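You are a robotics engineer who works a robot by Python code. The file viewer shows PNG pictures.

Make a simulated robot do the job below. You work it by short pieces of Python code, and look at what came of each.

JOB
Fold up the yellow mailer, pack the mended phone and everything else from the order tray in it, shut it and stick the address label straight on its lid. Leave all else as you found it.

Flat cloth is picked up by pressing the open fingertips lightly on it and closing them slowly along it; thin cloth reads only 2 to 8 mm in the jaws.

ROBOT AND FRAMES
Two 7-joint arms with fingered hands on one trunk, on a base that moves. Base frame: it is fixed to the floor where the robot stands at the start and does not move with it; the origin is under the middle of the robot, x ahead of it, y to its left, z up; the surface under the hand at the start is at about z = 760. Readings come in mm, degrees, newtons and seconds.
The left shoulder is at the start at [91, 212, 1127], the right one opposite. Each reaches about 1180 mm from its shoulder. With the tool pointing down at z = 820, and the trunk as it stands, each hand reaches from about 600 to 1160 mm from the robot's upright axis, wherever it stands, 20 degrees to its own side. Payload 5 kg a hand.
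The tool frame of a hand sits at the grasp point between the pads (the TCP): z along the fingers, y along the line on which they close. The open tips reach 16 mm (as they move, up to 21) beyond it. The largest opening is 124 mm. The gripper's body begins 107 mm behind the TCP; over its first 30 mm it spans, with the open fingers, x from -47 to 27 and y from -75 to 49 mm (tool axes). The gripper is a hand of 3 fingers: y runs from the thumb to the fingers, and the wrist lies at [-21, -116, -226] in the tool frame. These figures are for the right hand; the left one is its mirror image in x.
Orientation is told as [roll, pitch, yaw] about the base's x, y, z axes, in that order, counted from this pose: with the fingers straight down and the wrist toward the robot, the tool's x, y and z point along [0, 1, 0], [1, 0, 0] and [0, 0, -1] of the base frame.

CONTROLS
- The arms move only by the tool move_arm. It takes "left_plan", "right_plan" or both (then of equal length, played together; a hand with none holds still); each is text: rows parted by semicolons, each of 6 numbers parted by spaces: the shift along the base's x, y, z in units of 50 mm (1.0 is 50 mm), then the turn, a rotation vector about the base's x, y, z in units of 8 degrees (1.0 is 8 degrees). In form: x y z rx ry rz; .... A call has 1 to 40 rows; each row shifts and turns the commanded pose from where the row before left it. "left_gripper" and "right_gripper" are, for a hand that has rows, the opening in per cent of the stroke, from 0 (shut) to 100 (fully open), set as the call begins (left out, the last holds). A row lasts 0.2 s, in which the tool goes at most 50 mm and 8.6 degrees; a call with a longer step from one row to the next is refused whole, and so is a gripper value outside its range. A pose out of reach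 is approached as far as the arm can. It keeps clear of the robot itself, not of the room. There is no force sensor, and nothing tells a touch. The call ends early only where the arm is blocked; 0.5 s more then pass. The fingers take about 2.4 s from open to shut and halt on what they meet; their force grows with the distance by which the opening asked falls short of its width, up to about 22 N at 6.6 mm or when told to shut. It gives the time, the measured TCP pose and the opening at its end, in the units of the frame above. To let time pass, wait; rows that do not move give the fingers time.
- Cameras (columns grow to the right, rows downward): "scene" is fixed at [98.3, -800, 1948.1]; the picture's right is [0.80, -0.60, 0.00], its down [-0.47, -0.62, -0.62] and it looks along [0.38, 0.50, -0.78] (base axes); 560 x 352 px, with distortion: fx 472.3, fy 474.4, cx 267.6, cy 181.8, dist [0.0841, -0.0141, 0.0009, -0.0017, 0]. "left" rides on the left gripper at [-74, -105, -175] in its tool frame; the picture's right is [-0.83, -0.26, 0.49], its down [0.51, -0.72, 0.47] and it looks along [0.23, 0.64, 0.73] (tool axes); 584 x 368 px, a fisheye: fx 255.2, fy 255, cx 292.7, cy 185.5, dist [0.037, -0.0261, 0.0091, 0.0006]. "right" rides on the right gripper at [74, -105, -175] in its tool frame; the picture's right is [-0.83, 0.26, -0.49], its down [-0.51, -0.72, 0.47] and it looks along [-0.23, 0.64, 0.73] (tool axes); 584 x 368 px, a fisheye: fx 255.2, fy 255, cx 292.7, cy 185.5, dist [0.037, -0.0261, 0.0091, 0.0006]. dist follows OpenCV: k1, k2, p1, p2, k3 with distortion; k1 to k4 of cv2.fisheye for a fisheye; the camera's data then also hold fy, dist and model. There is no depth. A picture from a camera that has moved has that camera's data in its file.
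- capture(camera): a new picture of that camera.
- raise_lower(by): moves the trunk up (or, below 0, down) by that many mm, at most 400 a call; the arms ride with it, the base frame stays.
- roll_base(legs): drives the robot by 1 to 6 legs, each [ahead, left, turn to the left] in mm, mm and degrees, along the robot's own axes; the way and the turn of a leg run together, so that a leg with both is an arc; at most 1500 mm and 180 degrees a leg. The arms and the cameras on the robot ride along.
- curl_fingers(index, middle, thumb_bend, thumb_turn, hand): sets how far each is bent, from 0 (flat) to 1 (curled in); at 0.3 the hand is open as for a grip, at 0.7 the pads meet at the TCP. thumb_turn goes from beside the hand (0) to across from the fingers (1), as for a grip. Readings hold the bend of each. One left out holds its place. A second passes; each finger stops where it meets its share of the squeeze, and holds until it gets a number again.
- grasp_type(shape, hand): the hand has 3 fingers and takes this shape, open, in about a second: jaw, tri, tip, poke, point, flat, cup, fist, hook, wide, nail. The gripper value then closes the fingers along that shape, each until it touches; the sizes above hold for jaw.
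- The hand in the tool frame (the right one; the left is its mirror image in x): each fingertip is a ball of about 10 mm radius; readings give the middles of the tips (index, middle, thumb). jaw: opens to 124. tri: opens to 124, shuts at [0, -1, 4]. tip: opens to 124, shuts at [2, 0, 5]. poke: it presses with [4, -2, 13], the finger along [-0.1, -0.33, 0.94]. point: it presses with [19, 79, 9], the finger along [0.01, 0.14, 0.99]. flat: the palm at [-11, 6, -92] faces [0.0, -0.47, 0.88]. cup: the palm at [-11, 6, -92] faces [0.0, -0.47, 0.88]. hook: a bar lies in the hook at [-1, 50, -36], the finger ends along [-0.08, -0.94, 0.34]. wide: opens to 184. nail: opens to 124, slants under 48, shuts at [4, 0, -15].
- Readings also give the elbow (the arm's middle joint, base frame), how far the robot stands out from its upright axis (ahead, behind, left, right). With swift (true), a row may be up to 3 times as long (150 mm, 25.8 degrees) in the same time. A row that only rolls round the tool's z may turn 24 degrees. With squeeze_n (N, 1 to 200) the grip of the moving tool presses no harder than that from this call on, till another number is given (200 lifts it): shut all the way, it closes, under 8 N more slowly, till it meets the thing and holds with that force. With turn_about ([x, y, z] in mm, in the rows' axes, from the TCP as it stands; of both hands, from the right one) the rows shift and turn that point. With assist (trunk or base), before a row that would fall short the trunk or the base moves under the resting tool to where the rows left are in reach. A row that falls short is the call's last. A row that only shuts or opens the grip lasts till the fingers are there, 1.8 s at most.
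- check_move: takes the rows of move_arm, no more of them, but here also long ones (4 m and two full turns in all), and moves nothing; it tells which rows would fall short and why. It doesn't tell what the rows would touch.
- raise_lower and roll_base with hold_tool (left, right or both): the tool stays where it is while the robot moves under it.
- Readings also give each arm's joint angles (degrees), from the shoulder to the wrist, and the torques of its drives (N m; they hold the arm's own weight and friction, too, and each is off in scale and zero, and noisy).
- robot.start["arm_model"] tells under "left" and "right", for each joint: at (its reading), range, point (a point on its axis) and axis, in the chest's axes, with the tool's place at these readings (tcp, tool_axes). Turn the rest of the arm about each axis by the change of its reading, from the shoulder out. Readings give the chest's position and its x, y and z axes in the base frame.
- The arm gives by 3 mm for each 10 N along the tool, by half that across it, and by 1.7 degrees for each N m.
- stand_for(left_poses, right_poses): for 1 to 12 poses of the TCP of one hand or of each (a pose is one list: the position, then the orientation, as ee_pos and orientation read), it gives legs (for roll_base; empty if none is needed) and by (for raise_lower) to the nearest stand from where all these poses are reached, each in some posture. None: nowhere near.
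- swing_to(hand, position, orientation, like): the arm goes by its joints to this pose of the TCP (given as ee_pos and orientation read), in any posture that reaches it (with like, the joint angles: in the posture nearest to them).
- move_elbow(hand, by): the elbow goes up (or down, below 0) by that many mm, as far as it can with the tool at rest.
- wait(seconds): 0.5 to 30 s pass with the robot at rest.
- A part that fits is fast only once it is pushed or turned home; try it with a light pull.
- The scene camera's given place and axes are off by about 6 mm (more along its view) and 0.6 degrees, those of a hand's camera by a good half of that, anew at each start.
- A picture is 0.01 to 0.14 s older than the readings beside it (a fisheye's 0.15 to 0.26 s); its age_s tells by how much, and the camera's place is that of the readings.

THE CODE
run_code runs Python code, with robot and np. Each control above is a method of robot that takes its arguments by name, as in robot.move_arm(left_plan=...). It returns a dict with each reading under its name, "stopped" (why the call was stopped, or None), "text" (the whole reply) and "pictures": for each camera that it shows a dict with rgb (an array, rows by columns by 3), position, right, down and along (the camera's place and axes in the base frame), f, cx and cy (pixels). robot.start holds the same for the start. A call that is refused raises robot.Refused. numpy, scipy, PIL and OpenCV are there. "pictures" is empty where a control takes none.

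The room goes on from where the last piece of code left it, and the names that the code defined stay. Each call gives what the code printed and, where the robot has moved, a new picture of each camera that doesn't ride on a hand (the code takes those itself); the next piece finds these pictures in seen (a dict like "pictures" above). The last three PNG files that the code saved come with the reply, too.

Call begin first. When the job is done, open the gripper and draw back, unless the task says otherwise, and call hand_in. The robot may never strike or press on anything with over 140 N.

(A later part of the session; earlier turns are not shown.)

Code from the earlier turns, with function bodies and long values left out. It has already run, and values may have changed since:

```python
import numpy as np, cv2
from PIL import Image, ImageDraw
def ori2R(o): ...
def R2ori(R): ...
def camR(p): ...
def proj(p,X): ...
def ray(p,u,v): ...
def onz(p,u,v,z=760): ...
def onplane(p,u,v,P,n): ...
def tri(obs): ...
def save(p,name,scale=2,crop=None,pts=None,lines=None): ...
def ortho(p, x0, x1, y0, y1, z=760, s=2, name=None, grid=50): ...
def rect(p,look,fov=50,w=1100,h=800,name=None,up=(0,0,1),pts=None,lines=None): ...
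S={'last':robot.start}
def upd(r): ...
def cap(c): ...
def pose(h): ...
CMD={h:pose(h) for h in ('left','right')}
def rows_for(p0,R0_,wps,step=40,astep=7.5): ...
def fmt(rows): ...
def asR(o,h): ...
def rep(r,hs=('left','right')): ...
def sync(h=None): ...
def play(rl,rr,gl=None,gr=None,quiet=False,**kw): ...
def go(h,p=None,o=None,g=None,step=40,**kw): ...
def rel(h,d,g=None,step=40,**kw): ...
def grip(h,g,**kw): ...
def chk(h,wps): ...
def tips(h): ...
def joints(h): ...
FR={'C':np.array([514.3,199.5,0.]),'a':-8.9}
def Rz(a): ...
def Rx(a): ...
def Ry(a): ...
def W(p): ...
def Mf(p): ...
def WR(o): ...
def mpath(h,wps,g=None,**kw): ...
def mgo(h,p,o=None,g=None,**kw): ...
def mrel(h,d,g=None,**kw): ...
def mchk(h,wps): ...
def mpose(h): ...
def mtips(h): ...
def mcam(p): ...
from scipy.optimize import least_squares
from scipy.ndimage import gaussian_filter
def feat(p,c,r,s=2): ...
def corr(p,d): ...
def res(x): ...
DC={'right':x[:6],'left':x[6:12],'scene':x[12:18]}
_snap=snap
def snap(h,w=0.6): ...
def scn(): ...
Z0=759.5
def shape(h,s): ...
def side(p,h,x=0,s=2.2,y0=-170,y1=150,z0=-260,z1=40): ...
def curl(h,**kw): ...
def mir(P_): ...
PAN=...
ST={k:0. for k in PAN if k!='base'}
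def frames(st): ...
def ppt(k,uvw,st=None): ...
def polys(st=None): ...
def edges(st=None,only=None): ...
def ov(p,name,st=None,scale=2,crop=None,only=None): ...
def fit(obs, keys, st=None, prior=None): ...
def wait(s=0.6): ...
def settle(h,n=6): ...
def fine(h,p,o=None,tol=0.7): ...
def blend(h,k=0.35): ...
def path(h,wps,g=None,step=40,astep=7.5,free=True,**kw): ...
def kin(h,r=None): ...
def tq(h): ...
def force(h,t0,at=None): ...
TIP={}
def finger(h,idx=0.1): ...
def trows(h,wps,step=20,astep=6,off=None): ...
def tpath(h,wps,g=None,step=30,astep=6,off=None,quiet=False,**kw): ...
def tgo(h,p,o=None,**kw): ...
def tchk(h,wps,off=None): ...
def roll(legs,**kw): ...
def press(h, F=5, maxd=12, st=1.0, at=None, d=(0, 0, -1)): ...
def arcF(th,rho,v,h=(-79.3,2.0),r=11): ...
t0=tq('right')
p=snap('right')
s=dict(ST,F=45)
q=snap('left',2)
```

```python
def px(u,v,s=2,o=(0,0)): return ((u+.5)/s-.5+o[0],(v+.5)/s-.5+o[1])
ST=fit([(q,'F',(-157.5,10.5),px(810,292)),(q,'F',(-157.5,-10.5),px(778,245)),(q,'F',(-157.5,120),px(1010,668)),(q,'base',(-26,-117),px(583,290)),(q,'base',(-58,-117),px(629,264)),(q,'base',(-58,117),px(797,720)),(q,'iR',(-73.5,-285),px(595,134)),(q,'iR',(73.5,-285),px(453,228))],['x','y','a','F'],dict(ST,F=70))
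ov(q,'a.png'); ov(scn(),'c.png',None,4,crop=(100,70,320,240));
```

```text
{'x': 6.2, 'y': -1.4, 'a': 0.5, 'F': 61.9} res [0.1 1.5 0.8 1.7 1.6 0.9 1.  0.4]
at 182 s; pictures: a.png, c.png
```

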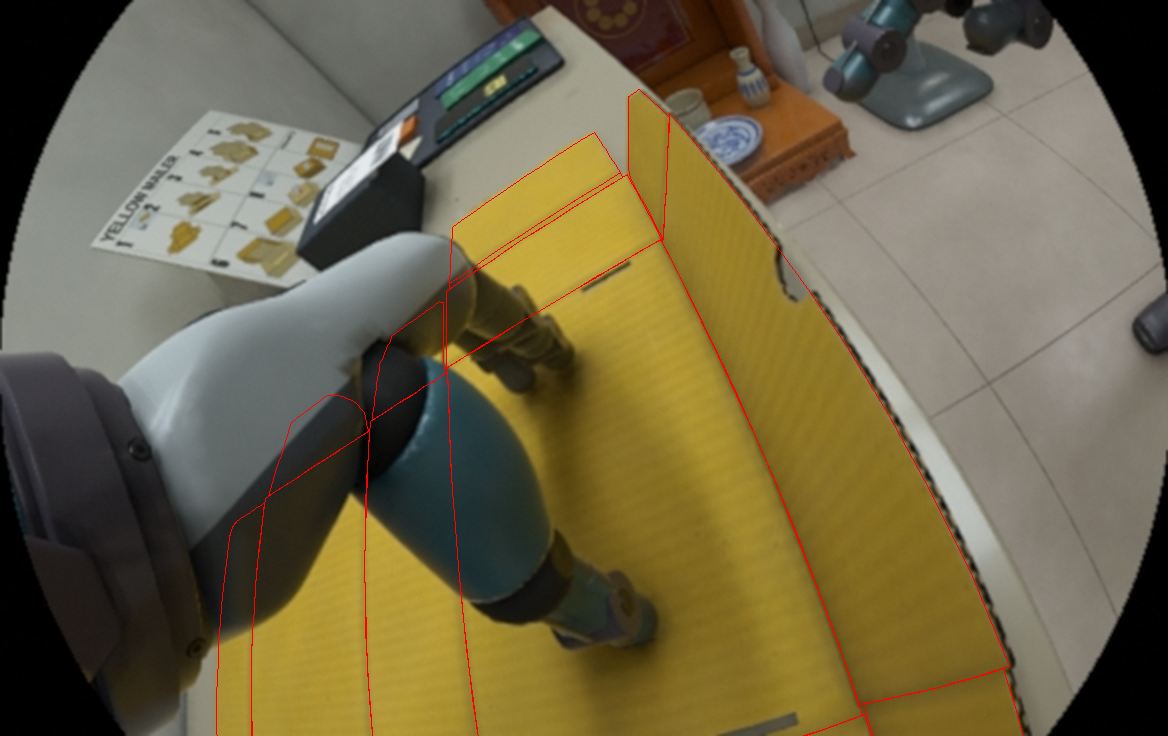

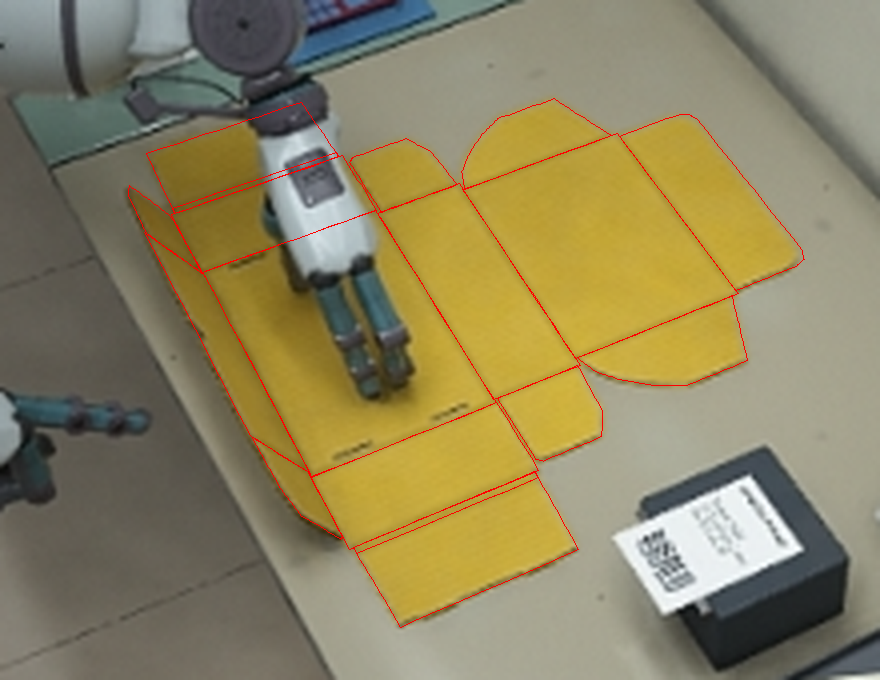

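```python
lib5=r'''
def two(a,b,L1,L2,out):
    d=np.linalg.norm(b-a); e=(b-a)/d
    if d>=L1+L2: return a+e*d*L1/(L1+L2)
    x=(L1**2-L2**2+d*d)/(2*d); y=np.sqrt(max(L1**2-x*x,0)); n=np.cross([1,0,0.],e); n/=np.linalg.norm(n)
    return a+e*x+n*y*out
def spheres(h,ft=None):
    ft=np.array(S['last'][h+'_fingertips'] if ft is None else ft,float); m=np.array([1 if h=='right' else -1,1,1.]); ft=ft*m
    L=[]
    def cap_(n,a,b,r0,r1,k=6):
        for s in np.linspace(0,1,k): L.append((n,(np.array(a)*(1-s)+np.array(b)*s)*m,r0*(1-s)+r1*s))
    for dx in (-13,13): cap_('palm',(-10+dx,-55,-158),(-3+dx,27,-100),22,18)
    cap_('wrist',(-14,-72,-180),(-21,-116,-226),36,62,4)
    cap_('cam',(45,-95,-180),(76,-112,-182),14,24,3)
    for n,kx,t in (('index',10,ft[0]),('middle',-15,ft[1])):
        k=np.array([kx,35,-92.]); d=np.linalg.norm(t-k); j=two(k,t,58,46 if d>80 else 38,-1)
        cap_(n,k,j,11.5,11,7); cap_(n,j,t,11,10,6)
    k=np.array([8,-35,-118.]); j=two(k,ft[2],62,62,1)
    cap_('thumb',k,j,17,15,6); cap_('thumb',j,ft[2],13,11,6)
    return [l[0] for l in L],np.array([l[1] for l in L]),np.array([l[2] for l in L])
def pdist(X,k,T):
    R,t=T[k]; q=(X-t)@R; poly=np.array(PAN[k][3],np.float32)
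    d=np.array([max(0,-cv2.pointPolygonTest(poly,(float(a),float(b)),True)) for a,b in q[:,:2]])
    return np.hypot(d,q[:,2])
def clear(h,pR=None,st=None,ft=None,lim=12,other=None,pr=True):
    p,R=pR or CMD[h]; n,c,r=spheres(h,ft); X=Mf(p+c@R.T); T=frames(st or ST); out={}
    for k in PAN:
        d=pdist(X,k,T)-r-1
        for i in np.argsort(-d):
            if d[i]<lim: out[k+'-'+n[i]]=round(float(d[i]))
    for (bn,(u0,u1,v0,v1,zt)) in OBS.items():
        q=X.copy(); q[:,0]+=0.047*q[:,1]*(bn=='table')
        d=np.linalg.norm(np.c_[np.maximum(0,np.maximum(u0-q[:,0],q[:,0]-u1)),np.maximum(0,np.maximum(v0-q[:,1],q[:,1]-v1)),np.maximum(0,q[:,2]-zt)],axis=1)-r
        for i in np.argsort(-d):
            if d[i]<lim: out[bn+'-'+n[i]]=round(float(d[i]))
    o='left' if h=='right' else 'right'; p2,R2=other or CMD[o]; n2,c2,r2=spheres(o); X2=Mf(p2+c2@R2.T)
    D=np.linalg.norm(X[:,None]-X2[None],axis=2)-r[:,None]-r2[None]; i,j=np.unravel_index(D.argmin(),D.shape)
    if D[i,j]<40: out['other:'+n[i]+'-'+n2[j]]=round(float(D[i,j]))
    if pr: print(out)
    return out
OBS={'table':(-138,450,-900,1500,1),'printer':(95,250,-430,-295,75),'dphone':(-125,20,375,470,125),'wall':(440,900,-2000,2000,3000),'board':(290,450,-830,-355,270)}
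def tpose(h,tip,o,off=None):
    R=WR(o); return W(tip)-R@(TIP[h] if off is None else np.asarray(off,float)),R
'''
open('lib5.py','w').write(lib5); exec(lib5)
mrel('left',[0,0,4],free=False); print(force('left',S['t0left'],tips('left')[:2].mean(0)))
tgo('right',[-250,-200,100],[0,-10,20])
mgo('left',Mf(CMD['left'][0])+[-84,-15,0],[0,0,-83],step=6,free=False)
print(force('left',S['t0left'],tips('left')[:2].mean(0)))
q=snap('left'); ov(q,'a.png',dict(ST,x=-78,y=-16,a=2.5))
```

```text
t=184.8 stop=None | l [514.1, 194.6, 777.4] [0.3, -1.0, -94.5] gap 108.9
  err left [ 1.  -1.2  3.4]
[1.6 0.2 7.8]
  err right [-0.8 -1.7  0.9]
t=186 right tip [-251.  -201.4  101.6] [ -0.  -10.4  20.3] 
t=190.0 stop=None | l [428.7, 194.2, 778.5] [0.4, -0.8, -92.6] gap 115.3
  err left [ 0.9 -0.6  4.5]
[1.5 1.9 6.9]
at 191 s; pictures: scene, a.png
```

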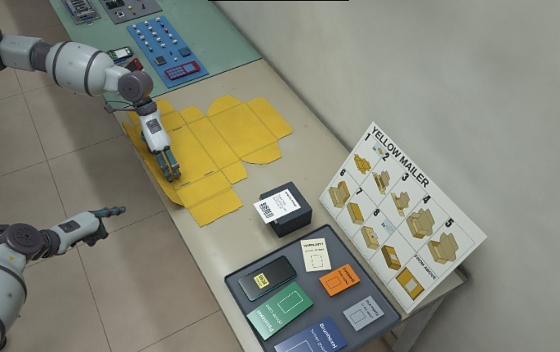

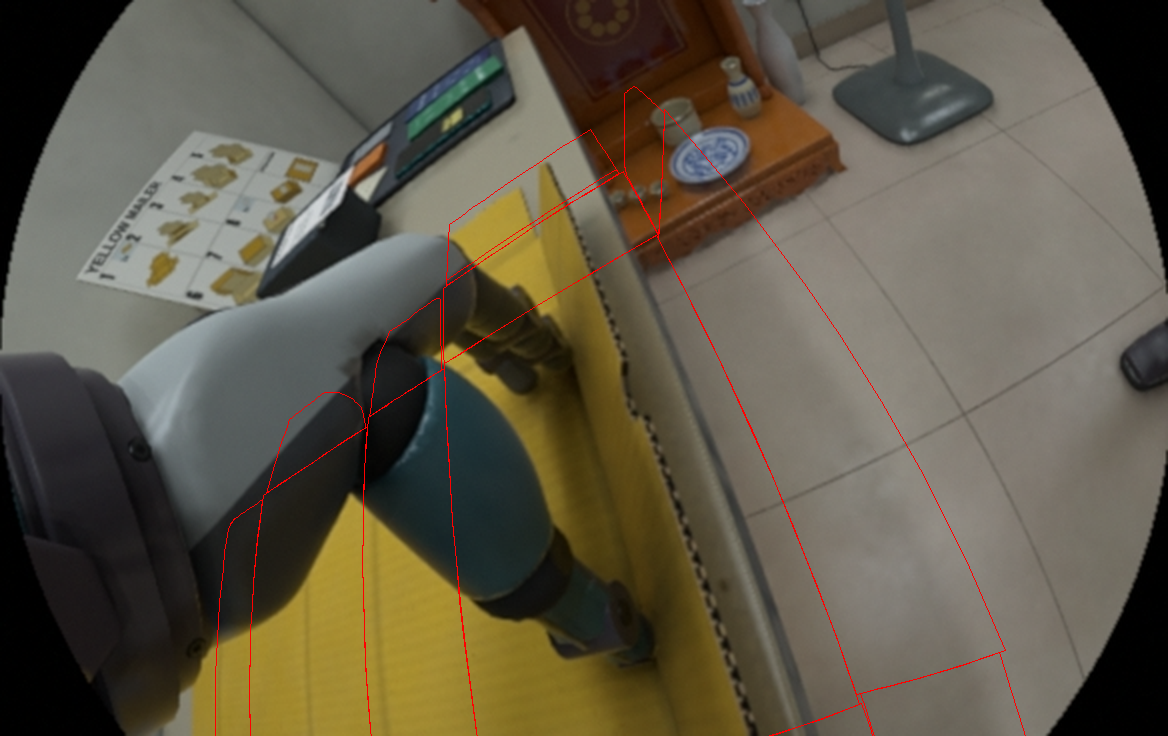

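```python
lib6=r'''
from scipy.ndimage import map_coordinates
def samples(sp=8):
    out=[]
    for k,(par,h,d,poly) in PAN.items():
        P_=np.array(poly,float)
        for i in range(len(P_)):
            a,b=P_[i-1],P_[i]; L=np.linalg.norm(b-a)
            if L<8: continue
            n=max(1,int(L/sp))
            for s in (np.arange(n)+.5)/n: out.append((k,a+(b-a)*s,(b-a)/L))
    return out
SMP=samples()
SK=np.array([s[0] for s in SMP]); SP=np.array([[*s[1],0] for s in SMP]); SD=np.array([[*s[2],0] for s in SMP])
def spts(st):
    T=frames(st); X=np.zeros_like(SP); D=np.zeros_like(SP)
    for k,(R,t) in T.items():
        m=SK==k; X[m]=SP[m]@R.T+t; D[m]=SD[m]@R.T
    return X,D,T
from matplotlib.path import Path as _P
'''
lib6=lib6.replace("from matplotlib.path import Path as _P\n","")+r'''
def inpoly(q,poly):
    poly=np.array(poly); s=[]
    for i in range(len(poly)):
        e=poly[i]-poly[i-1]; s.append((e[0]*(q[:,1]-poly[i-1][1])-e[1]*(q[:,0]-poly[i-1][0]))/np.linalg.norm(e))
    s=np.array(s); return (s>0.5).all(0)|(s<-0.5).all(0)
def visible(p,X,T):
    o=Mf(p['position']); V=np.ones(len(X),bool); d=X-o; L=np.linalg.norm(d,axis=1)
    for k,(R,t) in T.items():
        oo=(o-t)@R; dd=d@R; s=-oo[2]/(dd[:,2]+1e-9); q=oo+dd*s[:,None]
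        V&=~((s>0)&((1-s)*L>2.5)&inpoly(q,PAN[k][3]))
    for C,r in p.get('occ',[]):
        C=Mf(C); e=d/L[:,None]; s=np.clip((C-o)@e.T,0,L[None]); dist=np.linalg.norm(C[:,None]-o-s[...,None]*e[None],axis=2)
        ok=np.linalg.norm(C-o,axis=1)>r+12
        V&=~((dist<r[:,None]+4)&ok[:,None]).any(0)
    uv=proj(p,W(X)); H,Wd=p['rgb'].shape[:2]
    V&=(uv[:,0]>4)&(uv[:,0]<Wd-5)&(uv[:,1]>4)&(uv[:,1]<H-5)&((W(X)-p['position'])@p['along']>20)
    if p['model']=='fisheye': V&=np.hypot(uv[:,0]-p['cx'],uv[:,1]-p['cy'])<283
    return V
def occl():
    out=[]
    for h in ('left','right'):
        t,R=pose(h); n,c,r=spheres(h); out.append((t+c@R.T,r))
        ax,pt,_=kin(h); out.append((np.linspace(pt[3],pt[5],10),np.full(10,70.)))
    return out
def track(ps,keys,st=None,ks=(10,6,4,3,2),pr=True):
    st=dict(st or ST); G=[]
    for p in ps:
        im=p['rgb'].astype(np.float32); y=np.clip((im[...,0]-im[...,2])/(im.sum(-1)+10),-0.1,0.6)*1.3; l=np.log(im.sum(-1)+20)*0.7
        G.append([gaussian_filter(c,0.7) for c in (y,l)])
    x0=np.array([st[k] for k in keys])
    for kk in ks:
        X,D,T=spts(st); ob=[]
        for p,g in zip(ps,G):
            V=np.where(visible(p,X,T))[0]
            if len(V)==0: continue
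            uv=proj(p,W(X[V])); t=proj(p,W(X[V]+D[V]))-uv; t/=np.linalg.norm(t,axis=1)[:,None]+1e-9; n=t[:,::-1]*[1,-1]
            k2=kk*(0.5 if p['model']!='fisheye' and kk>2 else 1)
            s=np.arange(-k2,k2+.01,.25); Q=uv[:,None]+s[None,:,None]*n[:,None]
            sc=0
            for c in g:
                dd=0
                for a in (-1.5,0,1.5):
                    f=lambda e:map_coordinates(c,np.moveaxis((Q+e*n[:,None]+a*t[:,None])[...,::-1],-1,0),order=1,mode='nearest')
                    dd=dd+(f(.7)-f(-.7))/3
                sc=sc+dd**2
            sc=np.sqrt(sc); j=(sc*np.exp(-.5*(s/k2/1.2)**2)).argmax(1); w=np.clip(sc[np.arange(len(V)),j]/0.12,0,1)*(j>0)*(j<len(s)-1)
            ob.append((p,V,uv+s[j][:,None]*n,n,w))
        def f(x):
            s=dict(st); s.update(zip(keys,x)); X,_,_=spts(s)
            return np.r_[np.concatenate([((proj(p,W(X[V]))-m)*n).sum(1)*w for p,V,m,n,w in ob]),(x-x0)*0.03]
        so=least_squares(f,[st[k] for k in keys],loss='cauchy',f_scale=max(.7,kk/4),x_scale=1.,max_nfev=15); st.update(zip(keys,map(float,so.x)))
    if pr: print({k:round(st[k],1) for k in keys},'med',np.median(abs(so.fun)).round(2))
    return st
def show(ps,name='a.png',st=None,look=None,fov=None,w=800,h=600,draw=True):
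    st=st or ST; X,D,T=spts(st); ims=[]; look=np.array([st['x'],st['y'],50.]) if look is None else np.asarray(look,float)
    for p in ps:
        dist=np.linalg.norm(W(look)-p['position'])
        if p['model']=='fisheye' and fov is None:
            sc=w/p['rgb'].shape[1]; im=Image.new('RGB',(w,h)); im.paste(Image.fromarray(p['rgb']).resize((w,int(p['rgb'].shape[0]*sc)),Image.LANCZOS)); pf=lambda Y:(proj(p,Y)+.5)*sc-.5
        else:
            q=rect(p,W(look),fov=min(110,2*np.degrees(np.arctan((fov or 330)/dist))),w=w,h=h); im=Image.fromarray(q['rgb']); pf=lambda Y:proj(q,Y)
        if draw:
            d=ImageDraw.Draw(im); V=visible(p,X,T)
            for a,b in zip(pf(W(X[V]-D[V]*1.5)),pf(W(X[V]+D[V]*1.5))): d.line([tuple(a),tuple(b)],fill=(255,0,0))
        ims.append(np.array(im))
    Image.fromarray(np.hstack(ims)).save(name)
'''
open('lib6.py','w').write(lib6); exec(lib6)
def snap(h,w=0.6):
    p=corr(_snap(h,w),DC[h]); p['occ']=occl(); return p
mrel('left',[6,0,8],free=False); blend('left',1)
mgo('left',[-84,-15,22],step=6)
mgo('left',[-148,-15,22],step=6)
mgo('left',[-110,-15,30],step=10)
q=snap('left'); s_=snap('scene',0)
ST=track([q,s_],['x','y','a','F'],dict(ST,x=-78,y=-6,a=2),ks=(20,14,10,6,4,2)); show([q,s_])
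```

```text
t=193.4 stop=None | l [433.0, 191.8, 781.2] [0.0, 0.1, -92.8] gap 114.6
  err left [-0.7 -2.  -0.8]
t=194.2 stop=None | l [427.6, 195.6, 783.2] [0.1, 0.2, -92.7] gap 123.7
t=197.0 stop=None | l [364.9, 205.7, 781.3] [0.0, 0.2, -92.8] gap 120.1
t=198.3 stop=None | l [402.0, 198.7, 789.2] [-0.1, 0.1, -92.8] gap 122.9
{'x': -73.6, 'y': -3.1, 'a': 3.7, 'F': 53.0} med 0.26
at 199 s; pictures: scene, a.png
```

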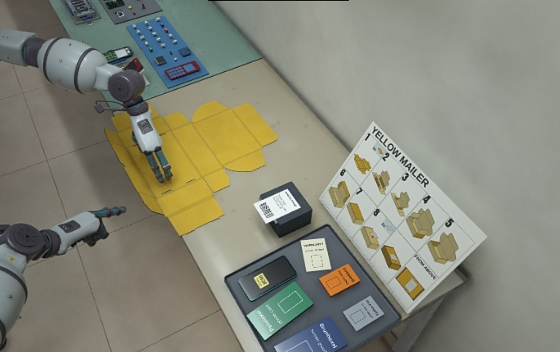

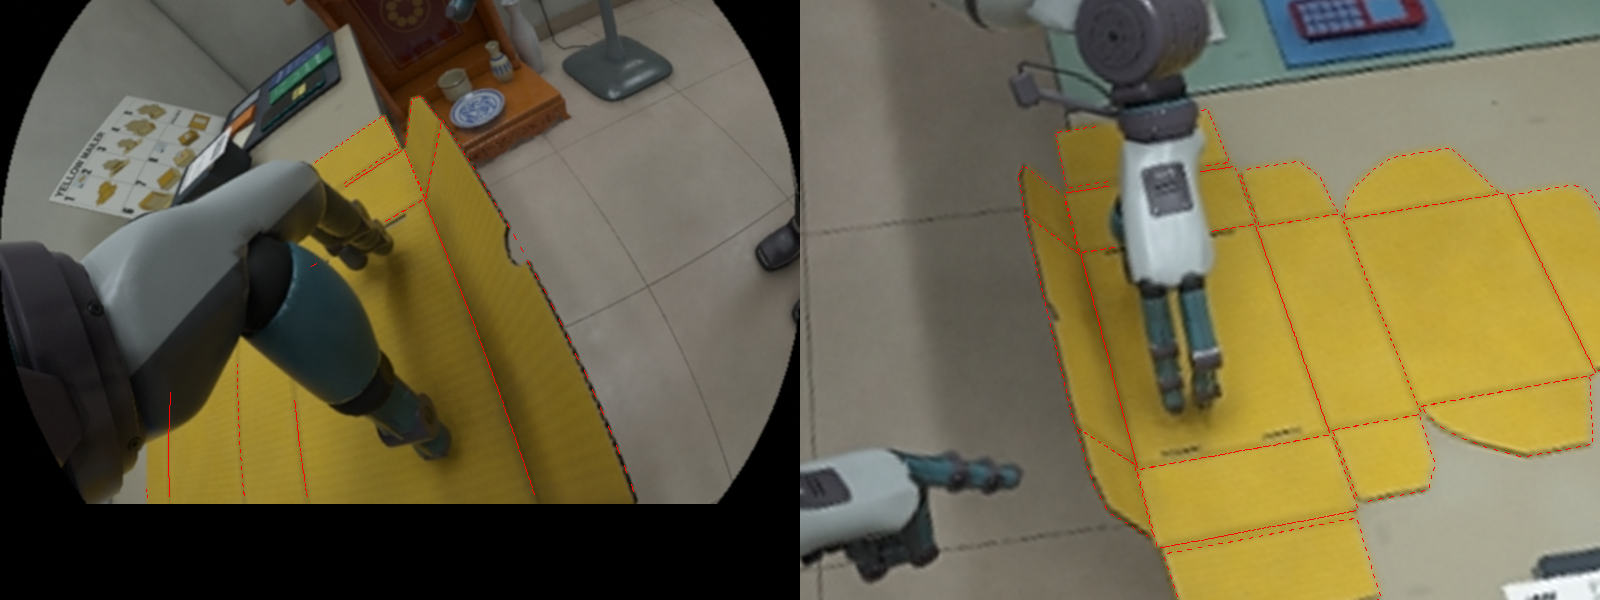

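```python
for i in range(2):
    wait(15); q=snap('left',0); ST=track([q],['x','y','a','F'],ks=(6,4,2))
mgo('left',[-140,-15,22],step=10); mgo('left',[-158,-15,22],step=4); mgo('left',[-110,-15,30],step=10)
q=snap('left'); s_=snap('scene',0)
ST=track([q,s_],['x','y','a','F'],dict(ST,x=ST['x']-9),ks=(14,10,6,4,2))
```

```text
{'x': -73.3, 'y': -5.9, 'a': 3.6, 'F': 52.8} med 0.19
{'x': -73.3, 'y': -6.0, 'a': 3.6, 'F': 52.8} med 0.18
t=230.1 stop=None | l [372.9, 203.8, 781.2] [0.1, 0.2, -92.7] gap 122.9
t=231.4 stop=None | l [355.9, 207.1, 780.5] [0.0, 0.1, -92.7] gap 116.5
t=232.9 stop=None | l [402.0, 197.5, 788.6] [-0.1, 0.1, -92.8] gap 116.5
  err left [ 0.2 -1.9 -0.9]
{'x': -83.9, 'y': -3.3, 'a': 3.6, 'F': 53.0} med 0.25
at 234 s; pictures: scene
```

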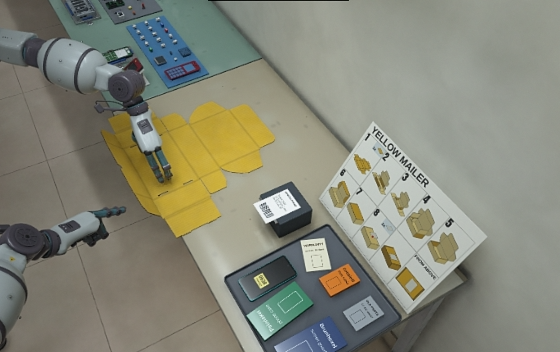

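```python
FR0={'C':FR['C'].copy(),'a':FR['a']}
def M0(p): return (np.asarray(p,float)-FR0['C']-[0,0,Z0])@Rz(FR0['a'])
lib5=lib5.replace("q=X.copy(); q[:,0]+=","q=M0(W(X)); q[:,0]+="); open('lib5.py','w').write(lib5); exec(lib5)
def reframe():
    FR['C']=W([ST['x'],ST['y'],0])*[1,1,0]; FR['a']+=ST['a']; ST.update(x=0.,y=0.,a=0.); print('frame',M0(FR['C']).round(1)[:2],round(FR['a']-FR0['a'],1))
ST['y']=-4.5; reframe()
def tilt(th):
    t=np.radians(th); return dict(ST,p=th,B=th,x=79.3-79.3*np.cos(t),z=1+79.3*np.sin(t))
for th in (45,55,65): clear('left',(W([112,0,17]),WR([0,0,-85])),tilt(th),lim=30)
mchk('left',[([0,0,50],None),([112,0,40],[0,0,-85]),([112,0,12],None)])
joints('right'); r=upd(robot.move_elbow(hand='right',by=-250)); joints('right'); blend('right')
```

```text
frame [-83.9  -4.5] 3.6
{'base-index': 22, 'base-thumb': 19, 'F-cam': 24, 'B-index': 1, 'B-middle': 1, 'B-thumb': 3, 'lid-middle': 15, 'fL-cam': 27, 'table-index': 2, 'table-middle': 2, 'table-thumb': 4}
{'base-index': 22, 'base-thumb': 19, 'F-cam': -10, 'B-index': 1, 'B-middle': 1, 'B-thumb': 2, 'lid-middle': 15, 'fL-cam': -4, 'table-index': 2, 'table-middle': 2, 'table-thumb': 4}
{'base-index': 22, 'base-thumb': 19, 'F-wrist': 16, 'F-cam': -18, 'B-index': 1, 'B-middle': 1, 'B-thumb': 3, 'lid-middle': 15, 'fL-wrist': 18, 'fL-cam': -5, 'table-index': 2, 'table-middle': 2, 'table-thumb': 4}
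every row is in reach
left fingertips at the last pose, as now bent (base frame): [[532.0, 124.0, 768.0], [556.0, 122.0, 767.0], [542.0, 266.0, 770.0]]
right [-33.1, 105.9, 48.8, 137.0, 34.3, -44.0, 68.4] elbow [-288.2, -359.5, 1165.2]
right [-61.6, 102.3, 81.2, 137.2, 38.9, -49.2, 58.7] elbow [-310.2, -362.8, 1103.5]
at 238 s; pictures: scene
```

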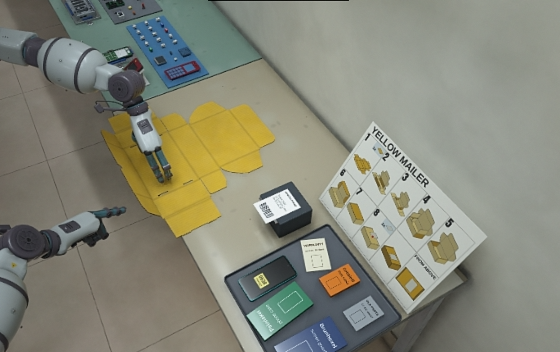

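```python
def swing(h,p,o,like):
    r=upd(robot.swing_to(hand=h,position=list(map(float,W(p))),orientation=list(map(float,R2ori(WR(o)))),like=like)); wait(0.8); sync(h); print(r['stopped'],mpose(h)); joints(h)
mgo('right',[-220,-330,250],[0,-15,10])
swing('right',[-220,-330,250],[0,-20,10],[68,44,2,117,47,-90,18])
for th in (50,55,60): clear('left',(W([122,0,17]),WR([0,0,-108])),tilt(th),lim=30)
mchk('left',[([0,0,50],None),([122,0,40],[0,0,-108]),([122,0,12],None)])
def arcB(th,rho,v): return arcF(th,rho,v,h=(79.3,1))
tchk('right',[([-130,-50,60],[0,-30,0]),([-130,-40,-16],None),(arcB(0,150,-40),None),(arcB(30,140,-40),None),(arcB(55,140,-40),[0,-20,0])])
```

```text
t=241.5 stop=None | r [176.8, -100.6, 1009.9] [0.1, -14.9, 3.9] gap 57.3
None (array([-218.9, -330. ,  249.8]), array([ -0.1, -19.7,  10.2]))
right [61.4, 76.8, -12.6, 131.4, 59.7, -61.0, 35.9] elbow [-360.3, -358.3, 1036.2]
{'base-middle': 26, 'base-index': 7, 'B-index': 1, 'B-middle': 1, 'B-thumb': 2, 'lid-thumb': 7, 'table-index': 2, 'table-middle': 2, 'table-thumb': 4}
{'base-index': 7, 'base-middle': 26, 'B-index': 1, 'B-middle': 1, 'B-thumb': 2, 'lid-thumb': 7, 'table-index': 2, 'table-middle': 2, 'table-thumb': 4}
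{'base-index': 7, 'base-middle': 26, 'B-index': 1, 'B-middle': 1, 'B-thumb': 3, 'lid-thumb': 7, 'table-index': 2, 'table-middle': 2, 'table-thumb': 4}
left hand would fall short: row 2, 3 (row 2: the arm is stretched; short by 27.0 mm and 4.0 degrees; the last pose is in reach with the trunk moved by -150.0 mm; with assist the robot looks for a place from which the rows are in reach)
left fingertips at the last pose, as now bent (base frame): [[515.0, 132.0, 768.0], [536.0, 121.0, 767.0], [580.0, 259.0, 770.0]]
every row is in reach
at 249 s; pictures: scene
```

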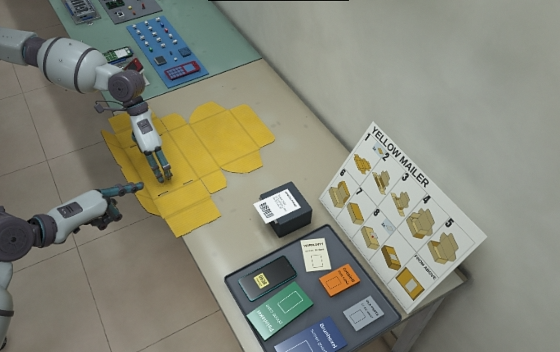

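```python
mgo('left',[0,0,55],None)
roll([[55,0,0]],hold_tool='both')
mchk('left',[([122,0,40],[0,0,-106]),([122,0,12],None)])
tchk('right',[([-130,-50,60],[0,-30,0]),([-130,-40,-16],None),(arcB(0,150,-40),None),(arcB(30,140,-40),None),(arcB(55,140,-40),[0,-20,0])])
tchk('right',[([-130,-70,60],[0,-25,25]),([-110,-60,-16],None),(arcB(0,150,-40),None),(arcB(30,140,-40),None),(arcB(55,140,-40),[0,-20,25])])
```

```text
t=251.5 stop=None | l [428.5, 205.7, 814.2] [-0.1, 0.0, -92.8] gap 116.5
None [-375.9, 328.8, -9.0] (array([-1.8,  0.4, 54.5]), array([  0. ,   0.1, -86.9])) (array([-218.9, -330.1,  249.6]), array([ -0.1, -19.7,  10.2]))
every row is in reach
left fingertips at the last pose, as now bent (base frame): [[518.0, 131.0, 768.0], [539.0, 120.0, 767.0], [578.0, 260.0, 770.0]]
right hand would fall short: row 1, 2, 3, 4 (row 1: joint 4 at its end (1 is at the shoulder); short by 40.0 mm and 2.0 degrees; another posture of the arm reaches the last pose; with assist the robot looks for a place from which the rows are in reach)
every row is in reach
at 256 s; pictures: scene
```

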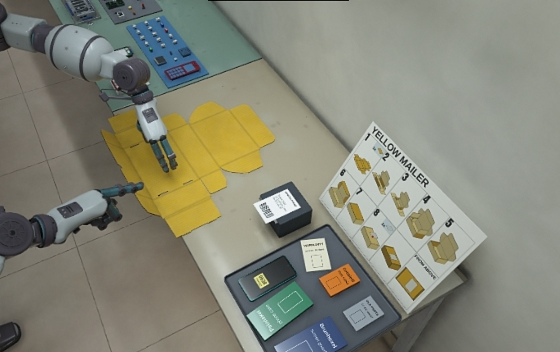

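```python
def pathclear(h,wps,st=None,off=None,lim=8):
    out={}
    for pR in trows(h,wps,12,4,off):
        for k,v in clear(h,pR,st,lim=lim,pr=False).items(): out[k]=min(out.get(k,99),v)
    print('clear',out); return out
mgo('left',[122,0,40],[0,0,-106]); mgo('left',[122,0,23],step=10); press('left',9,at=lambda:tips('left')[:2].mean(0))
wps=[([-160,-160,80],[0,-25,30]),([-135,-85,10],[0,-28,28]),([-105,-58,-15],[0,-28,25]),([-72,-40,-15],None)]
pathclear('right',wps); 
if tchk('right',wps): tpath('right',wps[:3]); tpath('right',wps[3:],step=8)
q=snap('right'); s_=snap('scene',0); show([q,s_])
```

```text
t=259.4 stop=None | l [550.8, 195.2, 800.2] [-0.3, -0.6, -112.0] gap 116.5
  err left [0.2 2.3 0.7]
t=260.2 stop=None | l [551.5, 193.8, 784.1] [-0.3, -0.3, -111.8] gap 116.5
  err left [0.9 0.9 1.6]
  err left [2.1 0.7 1. ]
  err left [ 0.3 -1.3  1.5]
  err left [-0.1 -2.   0.5]
  err left [-0.6 -1.1  2.2]
  err left [-0.3 -2.2  4.2]
  err left [-0.8 -2.   4.7]
  err left [-0.4 -0.6  4.6]
  err left [-0.2 -0.5  5.2]
press left steps 10 f [-1.8  2.5  9.5] cmd [122.3   0.4  11.6] tips [[95.4, -63.7, 14.1], [117.6, -73.6, 13.8], [143.0, 69.1, 13.9]]
clear {'base-index': -2, 'F-index': -2, 'table-index': 7}
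every row is in reach
  err right [-1.8  1.5  2.2]
t=271 right tip [-106.7  -57.2  -12.7] [  0.3 -28.   24.7] 
t=272 right tip [-73.9 -40.1 -15.6] [  0.2 -28.1  24.9]
at 273 s; pictures: scene, a.png
```

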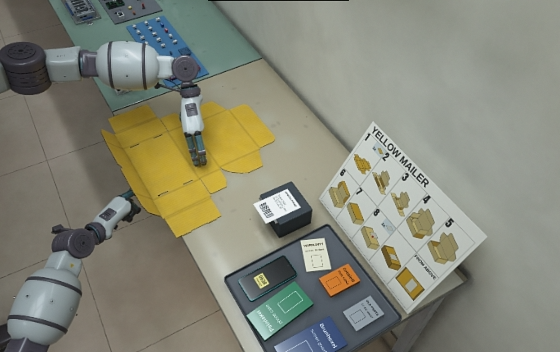

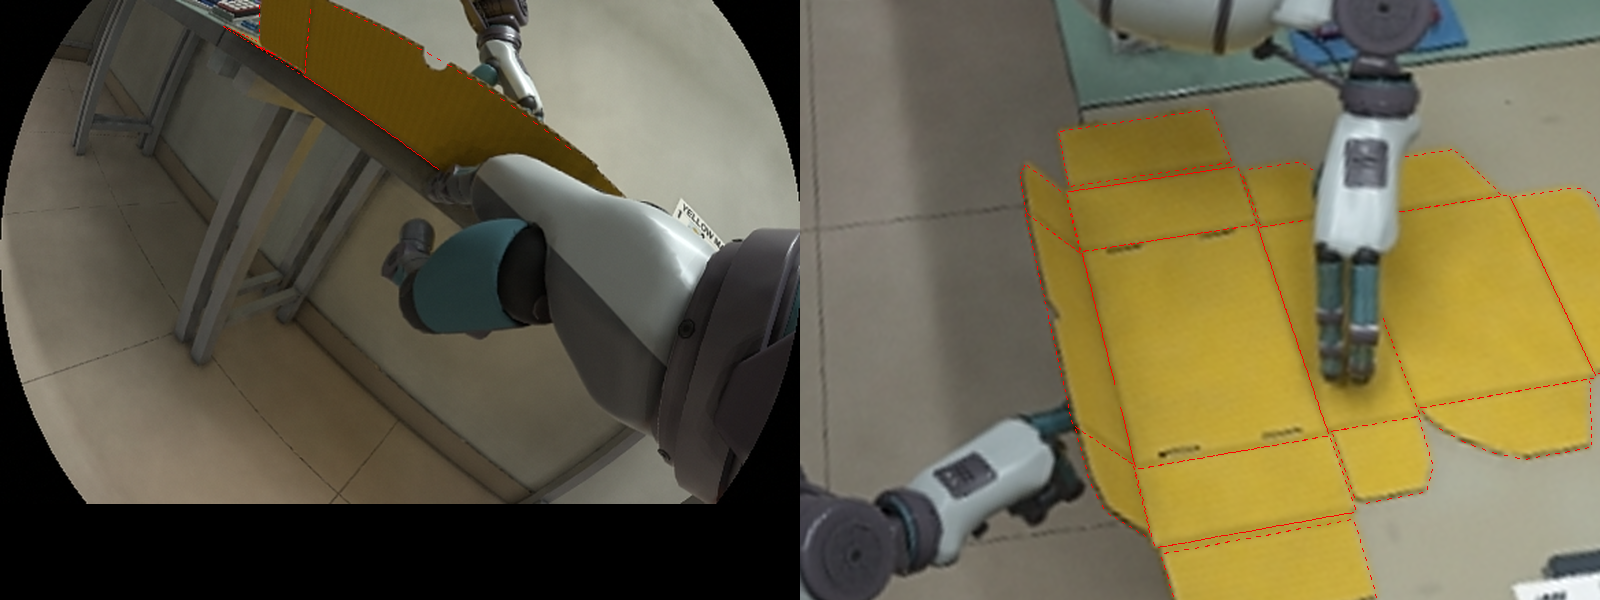

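```python
lib2b=open('lib2.py').read()
src=lib2b[lib2b.index('def play'):lib2b.index('def path')].replace("if np.linalg.norm(e)>2.0","if np.linalg.norm(e)>(6 if quiet else 3)")
exec(src)
def fl(): return force('left',S['t0left'],tips('left')[:2].mean(0))
tpath('right',[(arcB(t,r,-40),None) for t,r in [(2,150),(8,148),(15,144),(25,140),(35,140)]],step=7,free=False); print(fl())
q=snap('right'); s_=snap('scene',0); show([q,s_],st=tilt(35))
```

```text
t=278 right tip [-42.6 -42.2  72.2] [  0.2 -27.9  24.8] 
[ 0.   0.7 10. ]
at 279 s; pictures: scene, a.png
```

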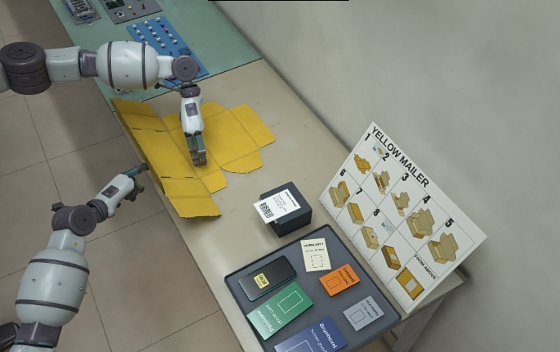

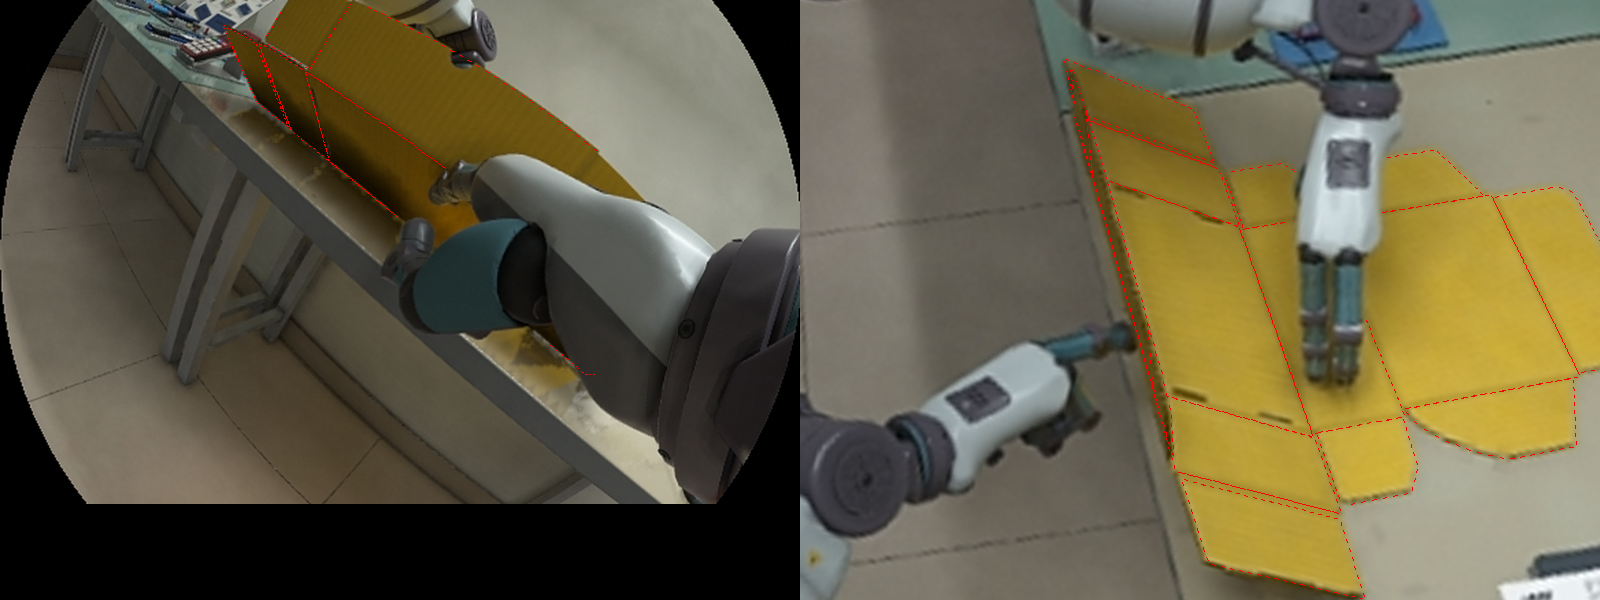

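```python
def armclear(h,st):
    ax,pt,_=kin(h); X=Mf(np.linspace(pt[3],pt[5],15)); T=frames(st); d={k:round(float(pdist(X,k,T).min())-70) for k in PAN}
    print('forearm',{k:v for k,v in d.items() if v<60})
for th in (60,66,72): clear('left',pose('left'),tilt(th),lim=25); armclear('left',tilt(th))
tpath('right',[(arcB(t,r,-40),None) for t,r in [(45,140),(55,140),(62,140)]],step=7,free=False); print(fl())
q=snap('left'); s_=snap('scene',0); show([q,s_],st=tilt(62))
```

```text
{'base-index': 11, 'B-thumb': 1, 'B-index': 3, 'B-middle': 3, 'lid-thumb': 8, 'table-index': 4, 'table-middle': 4, 'table-thumb': 2}
forearm {'F': -5, 'fL': -13, 'sL': 57}
{'base-index': 10, 'F-cam': 9, 'B-thumb': 1, 'B-index': 3, 'B-middle': 3, 'lid-thumb': 8, 'fL-cam': 7, 'table-index': 4, 'table-middle': 4, 'table-thumb': 2}
forearm {'base': 54, 'F': -14, 'fL': -21, 'sL': 47, 'tL': 56, 'iL': 58}
{'base-index': 9, 'F-cam': -6, 'B-thumb': 1, 'B-index': 3, 'B-middle': 3, 'lid-thumb': 8, 'fL-cam': -10, 'table-index': 4, 'table-middle': 4, 'table-thumb': 2}
forearm {'base': 44, 'F': -24, 'fL': -26, 'sL': 40, 'tL': 50, 'iL': 52}
t=283 right tip [  0.3 -37.  114.1] [ -0.4 -27.3  26.1] 
[ 4.9  0.9 14.9]
at 284 s; pictures: scene, a.png
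```

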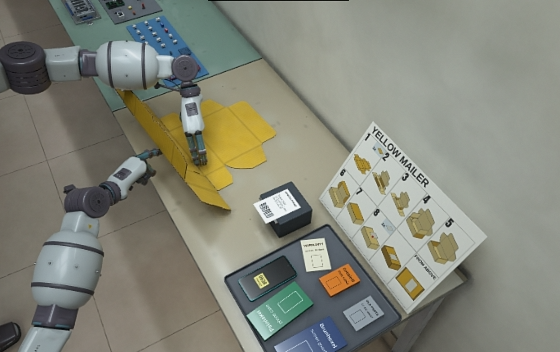

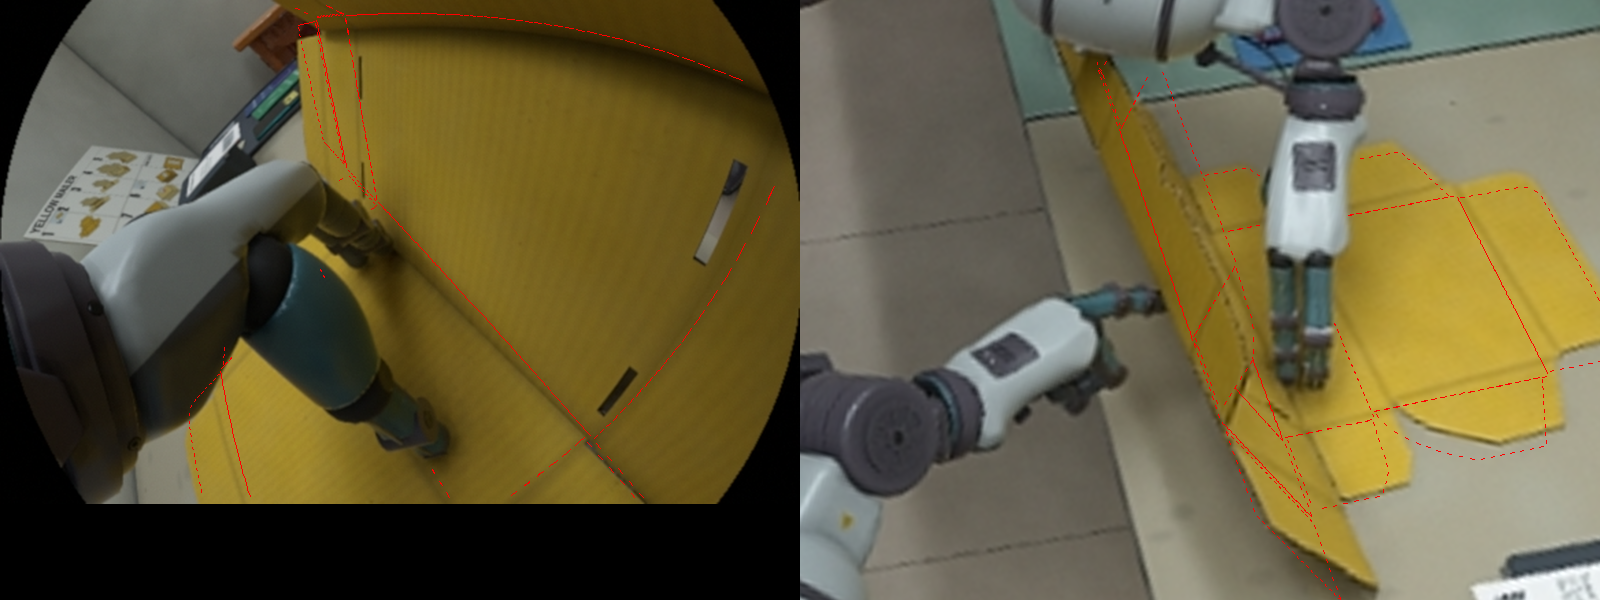

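```python
tpath('right',[(arcB(t,r,-40),None) for t,r in [(50,140),(35,140),(22,142),(12,146)]],step=10,free=False); print(fl())
mrel('left',[0,0,10],free=False); 
mgo('left',[125,0,90],None,step=15)
mgo('left',[60,200,220],[0,0,-45],step=25)
tgo('right',[-130,-70,10],step=10)
q=snap('left'); s_=snap('scene',0); show([q,s_],draw=False)
```

```text
t=290 right tip [-68.1 -41.5  18.6] [ -0.  -28.2  24.9] 
[1.7 1.4 9. ]
t=290.2 stop=None | l [552.8, 191.3, 780.4] [0.1, -0.2, -111.8] gap 116.0
t=291.7 stop=None | l [554.5, 193.1, 849.0] [0.1, 0.0, -111.8] gap 115.3
t=294.2 stop=None | l [509.3, 396.6, 980.1] [-0.1, -0.2, -50.9] gap 115.3
t=296 right tip [-131.7  -70.4   10.2] [ -0.  -28.2  24.9]
at 297 s; pictures: scene, a.png
```

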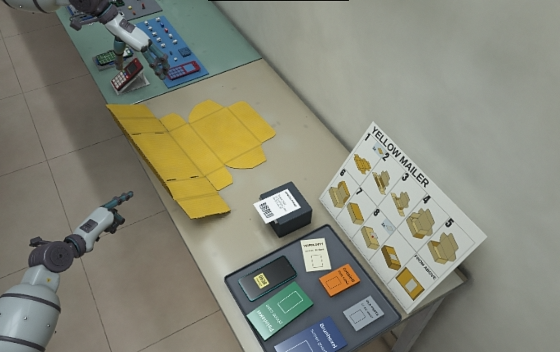

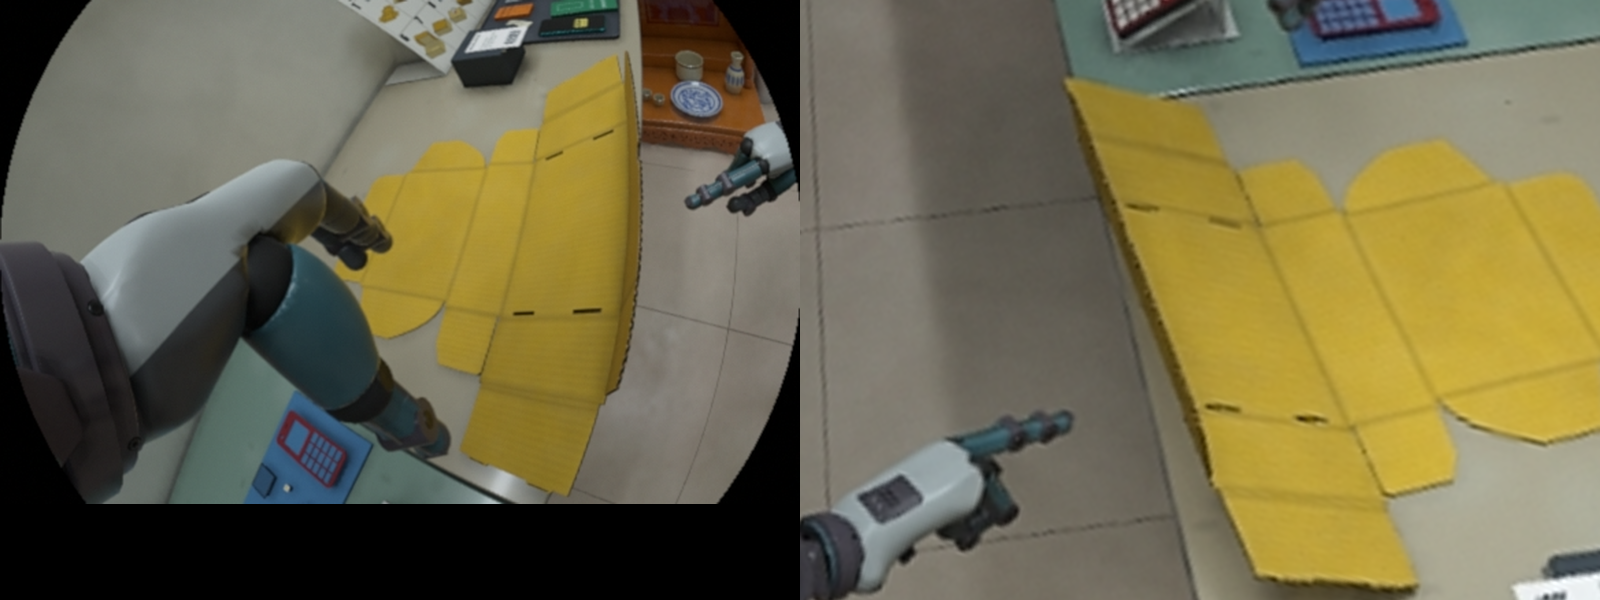

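```python
s=tilt(25); s.update(a=4,x=s['x']+3)
s=track([q,s_],['x','y','z','a','p','B','F'],s,ks=(20,14,10,6,4,2))
s=track([q,s_],['x','y','z','a','p','B','F','lid','fL','sL','sR'],s,ks=(4,3,2)); show([q,s_],st=s)
```

```text
{'x': 18.7, 'y': -4.6, 'z': 39.9, 'a': 4.3, 'p': 27.7, 'B': 26.6, 'F': 54.2} med 0.26
{'x': 18.8, 'y': -4.5, 'z': 39.6, 'a': 4.3, 'p': 27.6, 'B': 24.2, 'F': 54.2, 'lid': 3.4, 'fL': -0.1, 'sL': 0.2, 'sR': 0.3} med 0.25
at 297 s; pictures: a.png
```

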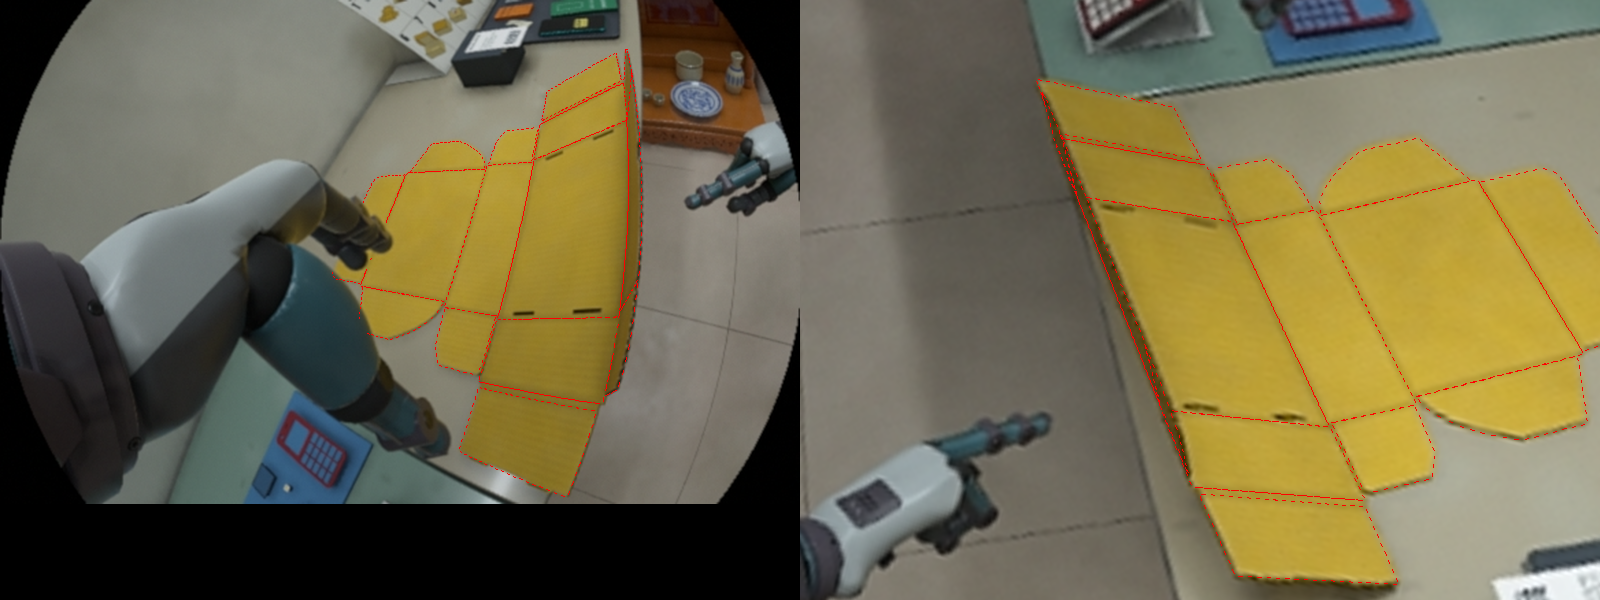

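```python
hb=ppt('base',(79.3,0),s); print(hb)
ST.update(x=hb[0]-79.3*np.cos(np.radians(4.3))+1,y=hb[1]-79.3*np.sin(np.radians(4.3)),a=4.3,F=54.,B=23.); reframe()
mgo('left',[-120,150,260],[0,10,0])
shape('left','flat'); settle('left'); TIP['left']=np.array(S['last']['left_fingertips'][:2]).mean(0)
def onbase(th,uvw): 
    return ppt('base',uvw,dict(tilt(th),B=23))
wps=[(onbase(27,(-5,20,60)),[0,30,0]),(onbase(27,(-5,20,20)),[0,30,0]),(onbase(14,(-5,20,11)),[0,18,0]),(onbase(0,(-5,20,14)),[0,6,0])]
pathclear('left',wps[:2],tilt(27)); tchk('left',wps)
for B in (23,110,126,132): clear('left',tpose('left',[-5,20,11],[0,6,0]),dict(ST,B=B),lim=20)
```

```text
[88.85017229  0.71612758  2.93490198]
frame [-72.8  -9. ] 7.9
t=300.9 stop=None | l [323.7, 351.1, 1022.0] [0.3, 9.8, -1.3] gap 115.3
flat [0.03, 0.02, 0.33, 0.18] [[-16.3, 115.8, -27.6], [14.9, 127.4, -20.1], [-59.0, 64.3, -55.2]] 119.0
left [0.01, 0.0, 0.7, 0.0] [[-16.6, 117.7, -29.8], [14.6, 131.1, -23.8], [-50.7, 69.1, -57.0]] 119.0
clear {'base-middle': 6}
every row is in reach
{'base-index': 3, 'base-middle': -5, 'F-thumb': 11, 'table-index': 4, 'table-middle': -4}
{'base-index': 3, 'base-middle': -5, 'F-thumb': 11, 'table-index': 4, 'table-middle': -4}
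{'base-index': 3, 'base-middle': -5, 'F-thumb': 11, 'table-index': 4, 'table-middle': -4}
{'base-index': 3, 'base-middle': -5, 'F-thumb': 11, 'table-index': 4, 'table-middle': -4}
at 304 s; pictures: scene
```

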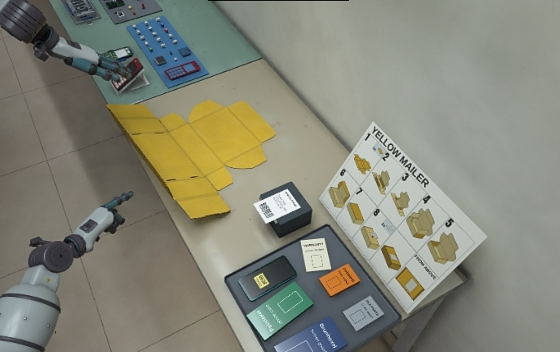

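```python
TIP['left']=np.array(S['last']['left_fingertips'][1])
wps=[(onbase(27,(0,10,130)),[0,30,0]),(onbase(27,(0,10,20)),[0,30,0]),(onbase(14,(0,10,11)),[0,18,0]),(onbase(0,(0,10,18)),[0,6,0])]
pathclear('left',wps[:2],tilt(27))
if tchk('left',wps):
    tpath('left',wps[:2]); tpath('left',wps[2:],step=8,astep=3)
    press('left',9,at=lambda:tips('left')[1]); 
def fl(): return force('left',S['t0left'],tips('left')[1])
q=snap('left'); s_=snap('scene',0); q2=snap('right',0)
ST=track([q,q2,s_],['x','y','a','B','F','lid'],ks=(14,10,6,4,2)); show([q,s_]); joints('left')
```

```text
clear {}
every row is in reach
t=306 left tip [17.7  9.4 53.3] [ 0.3 30.4  0. ] 
t=308 left tip [ 0.5  8.5 18.7] [-0.1  5.9 -0.3] 
press left steps 12 f [ 1.6 -0.4  3.9] cmd [-132.7   -4.9   -5.2] tips [[-10.8, -22.6, 17.1], [2.8, 8.9, 11.3], [-57.2, -56.3, 48.4]]
{'x': -4.3, 'y': 1.2, 'a': -0.2, 'B': 27.7, 'F': 56.4, 'lid': -2.1} med 0.25
left [132.0, 24.9, -117.2, 112.5, 53.4, -71.1, 106.6] elbow [213.4, 623.5, 1177.8]
at 317 s; pictures: scene, a.png
```

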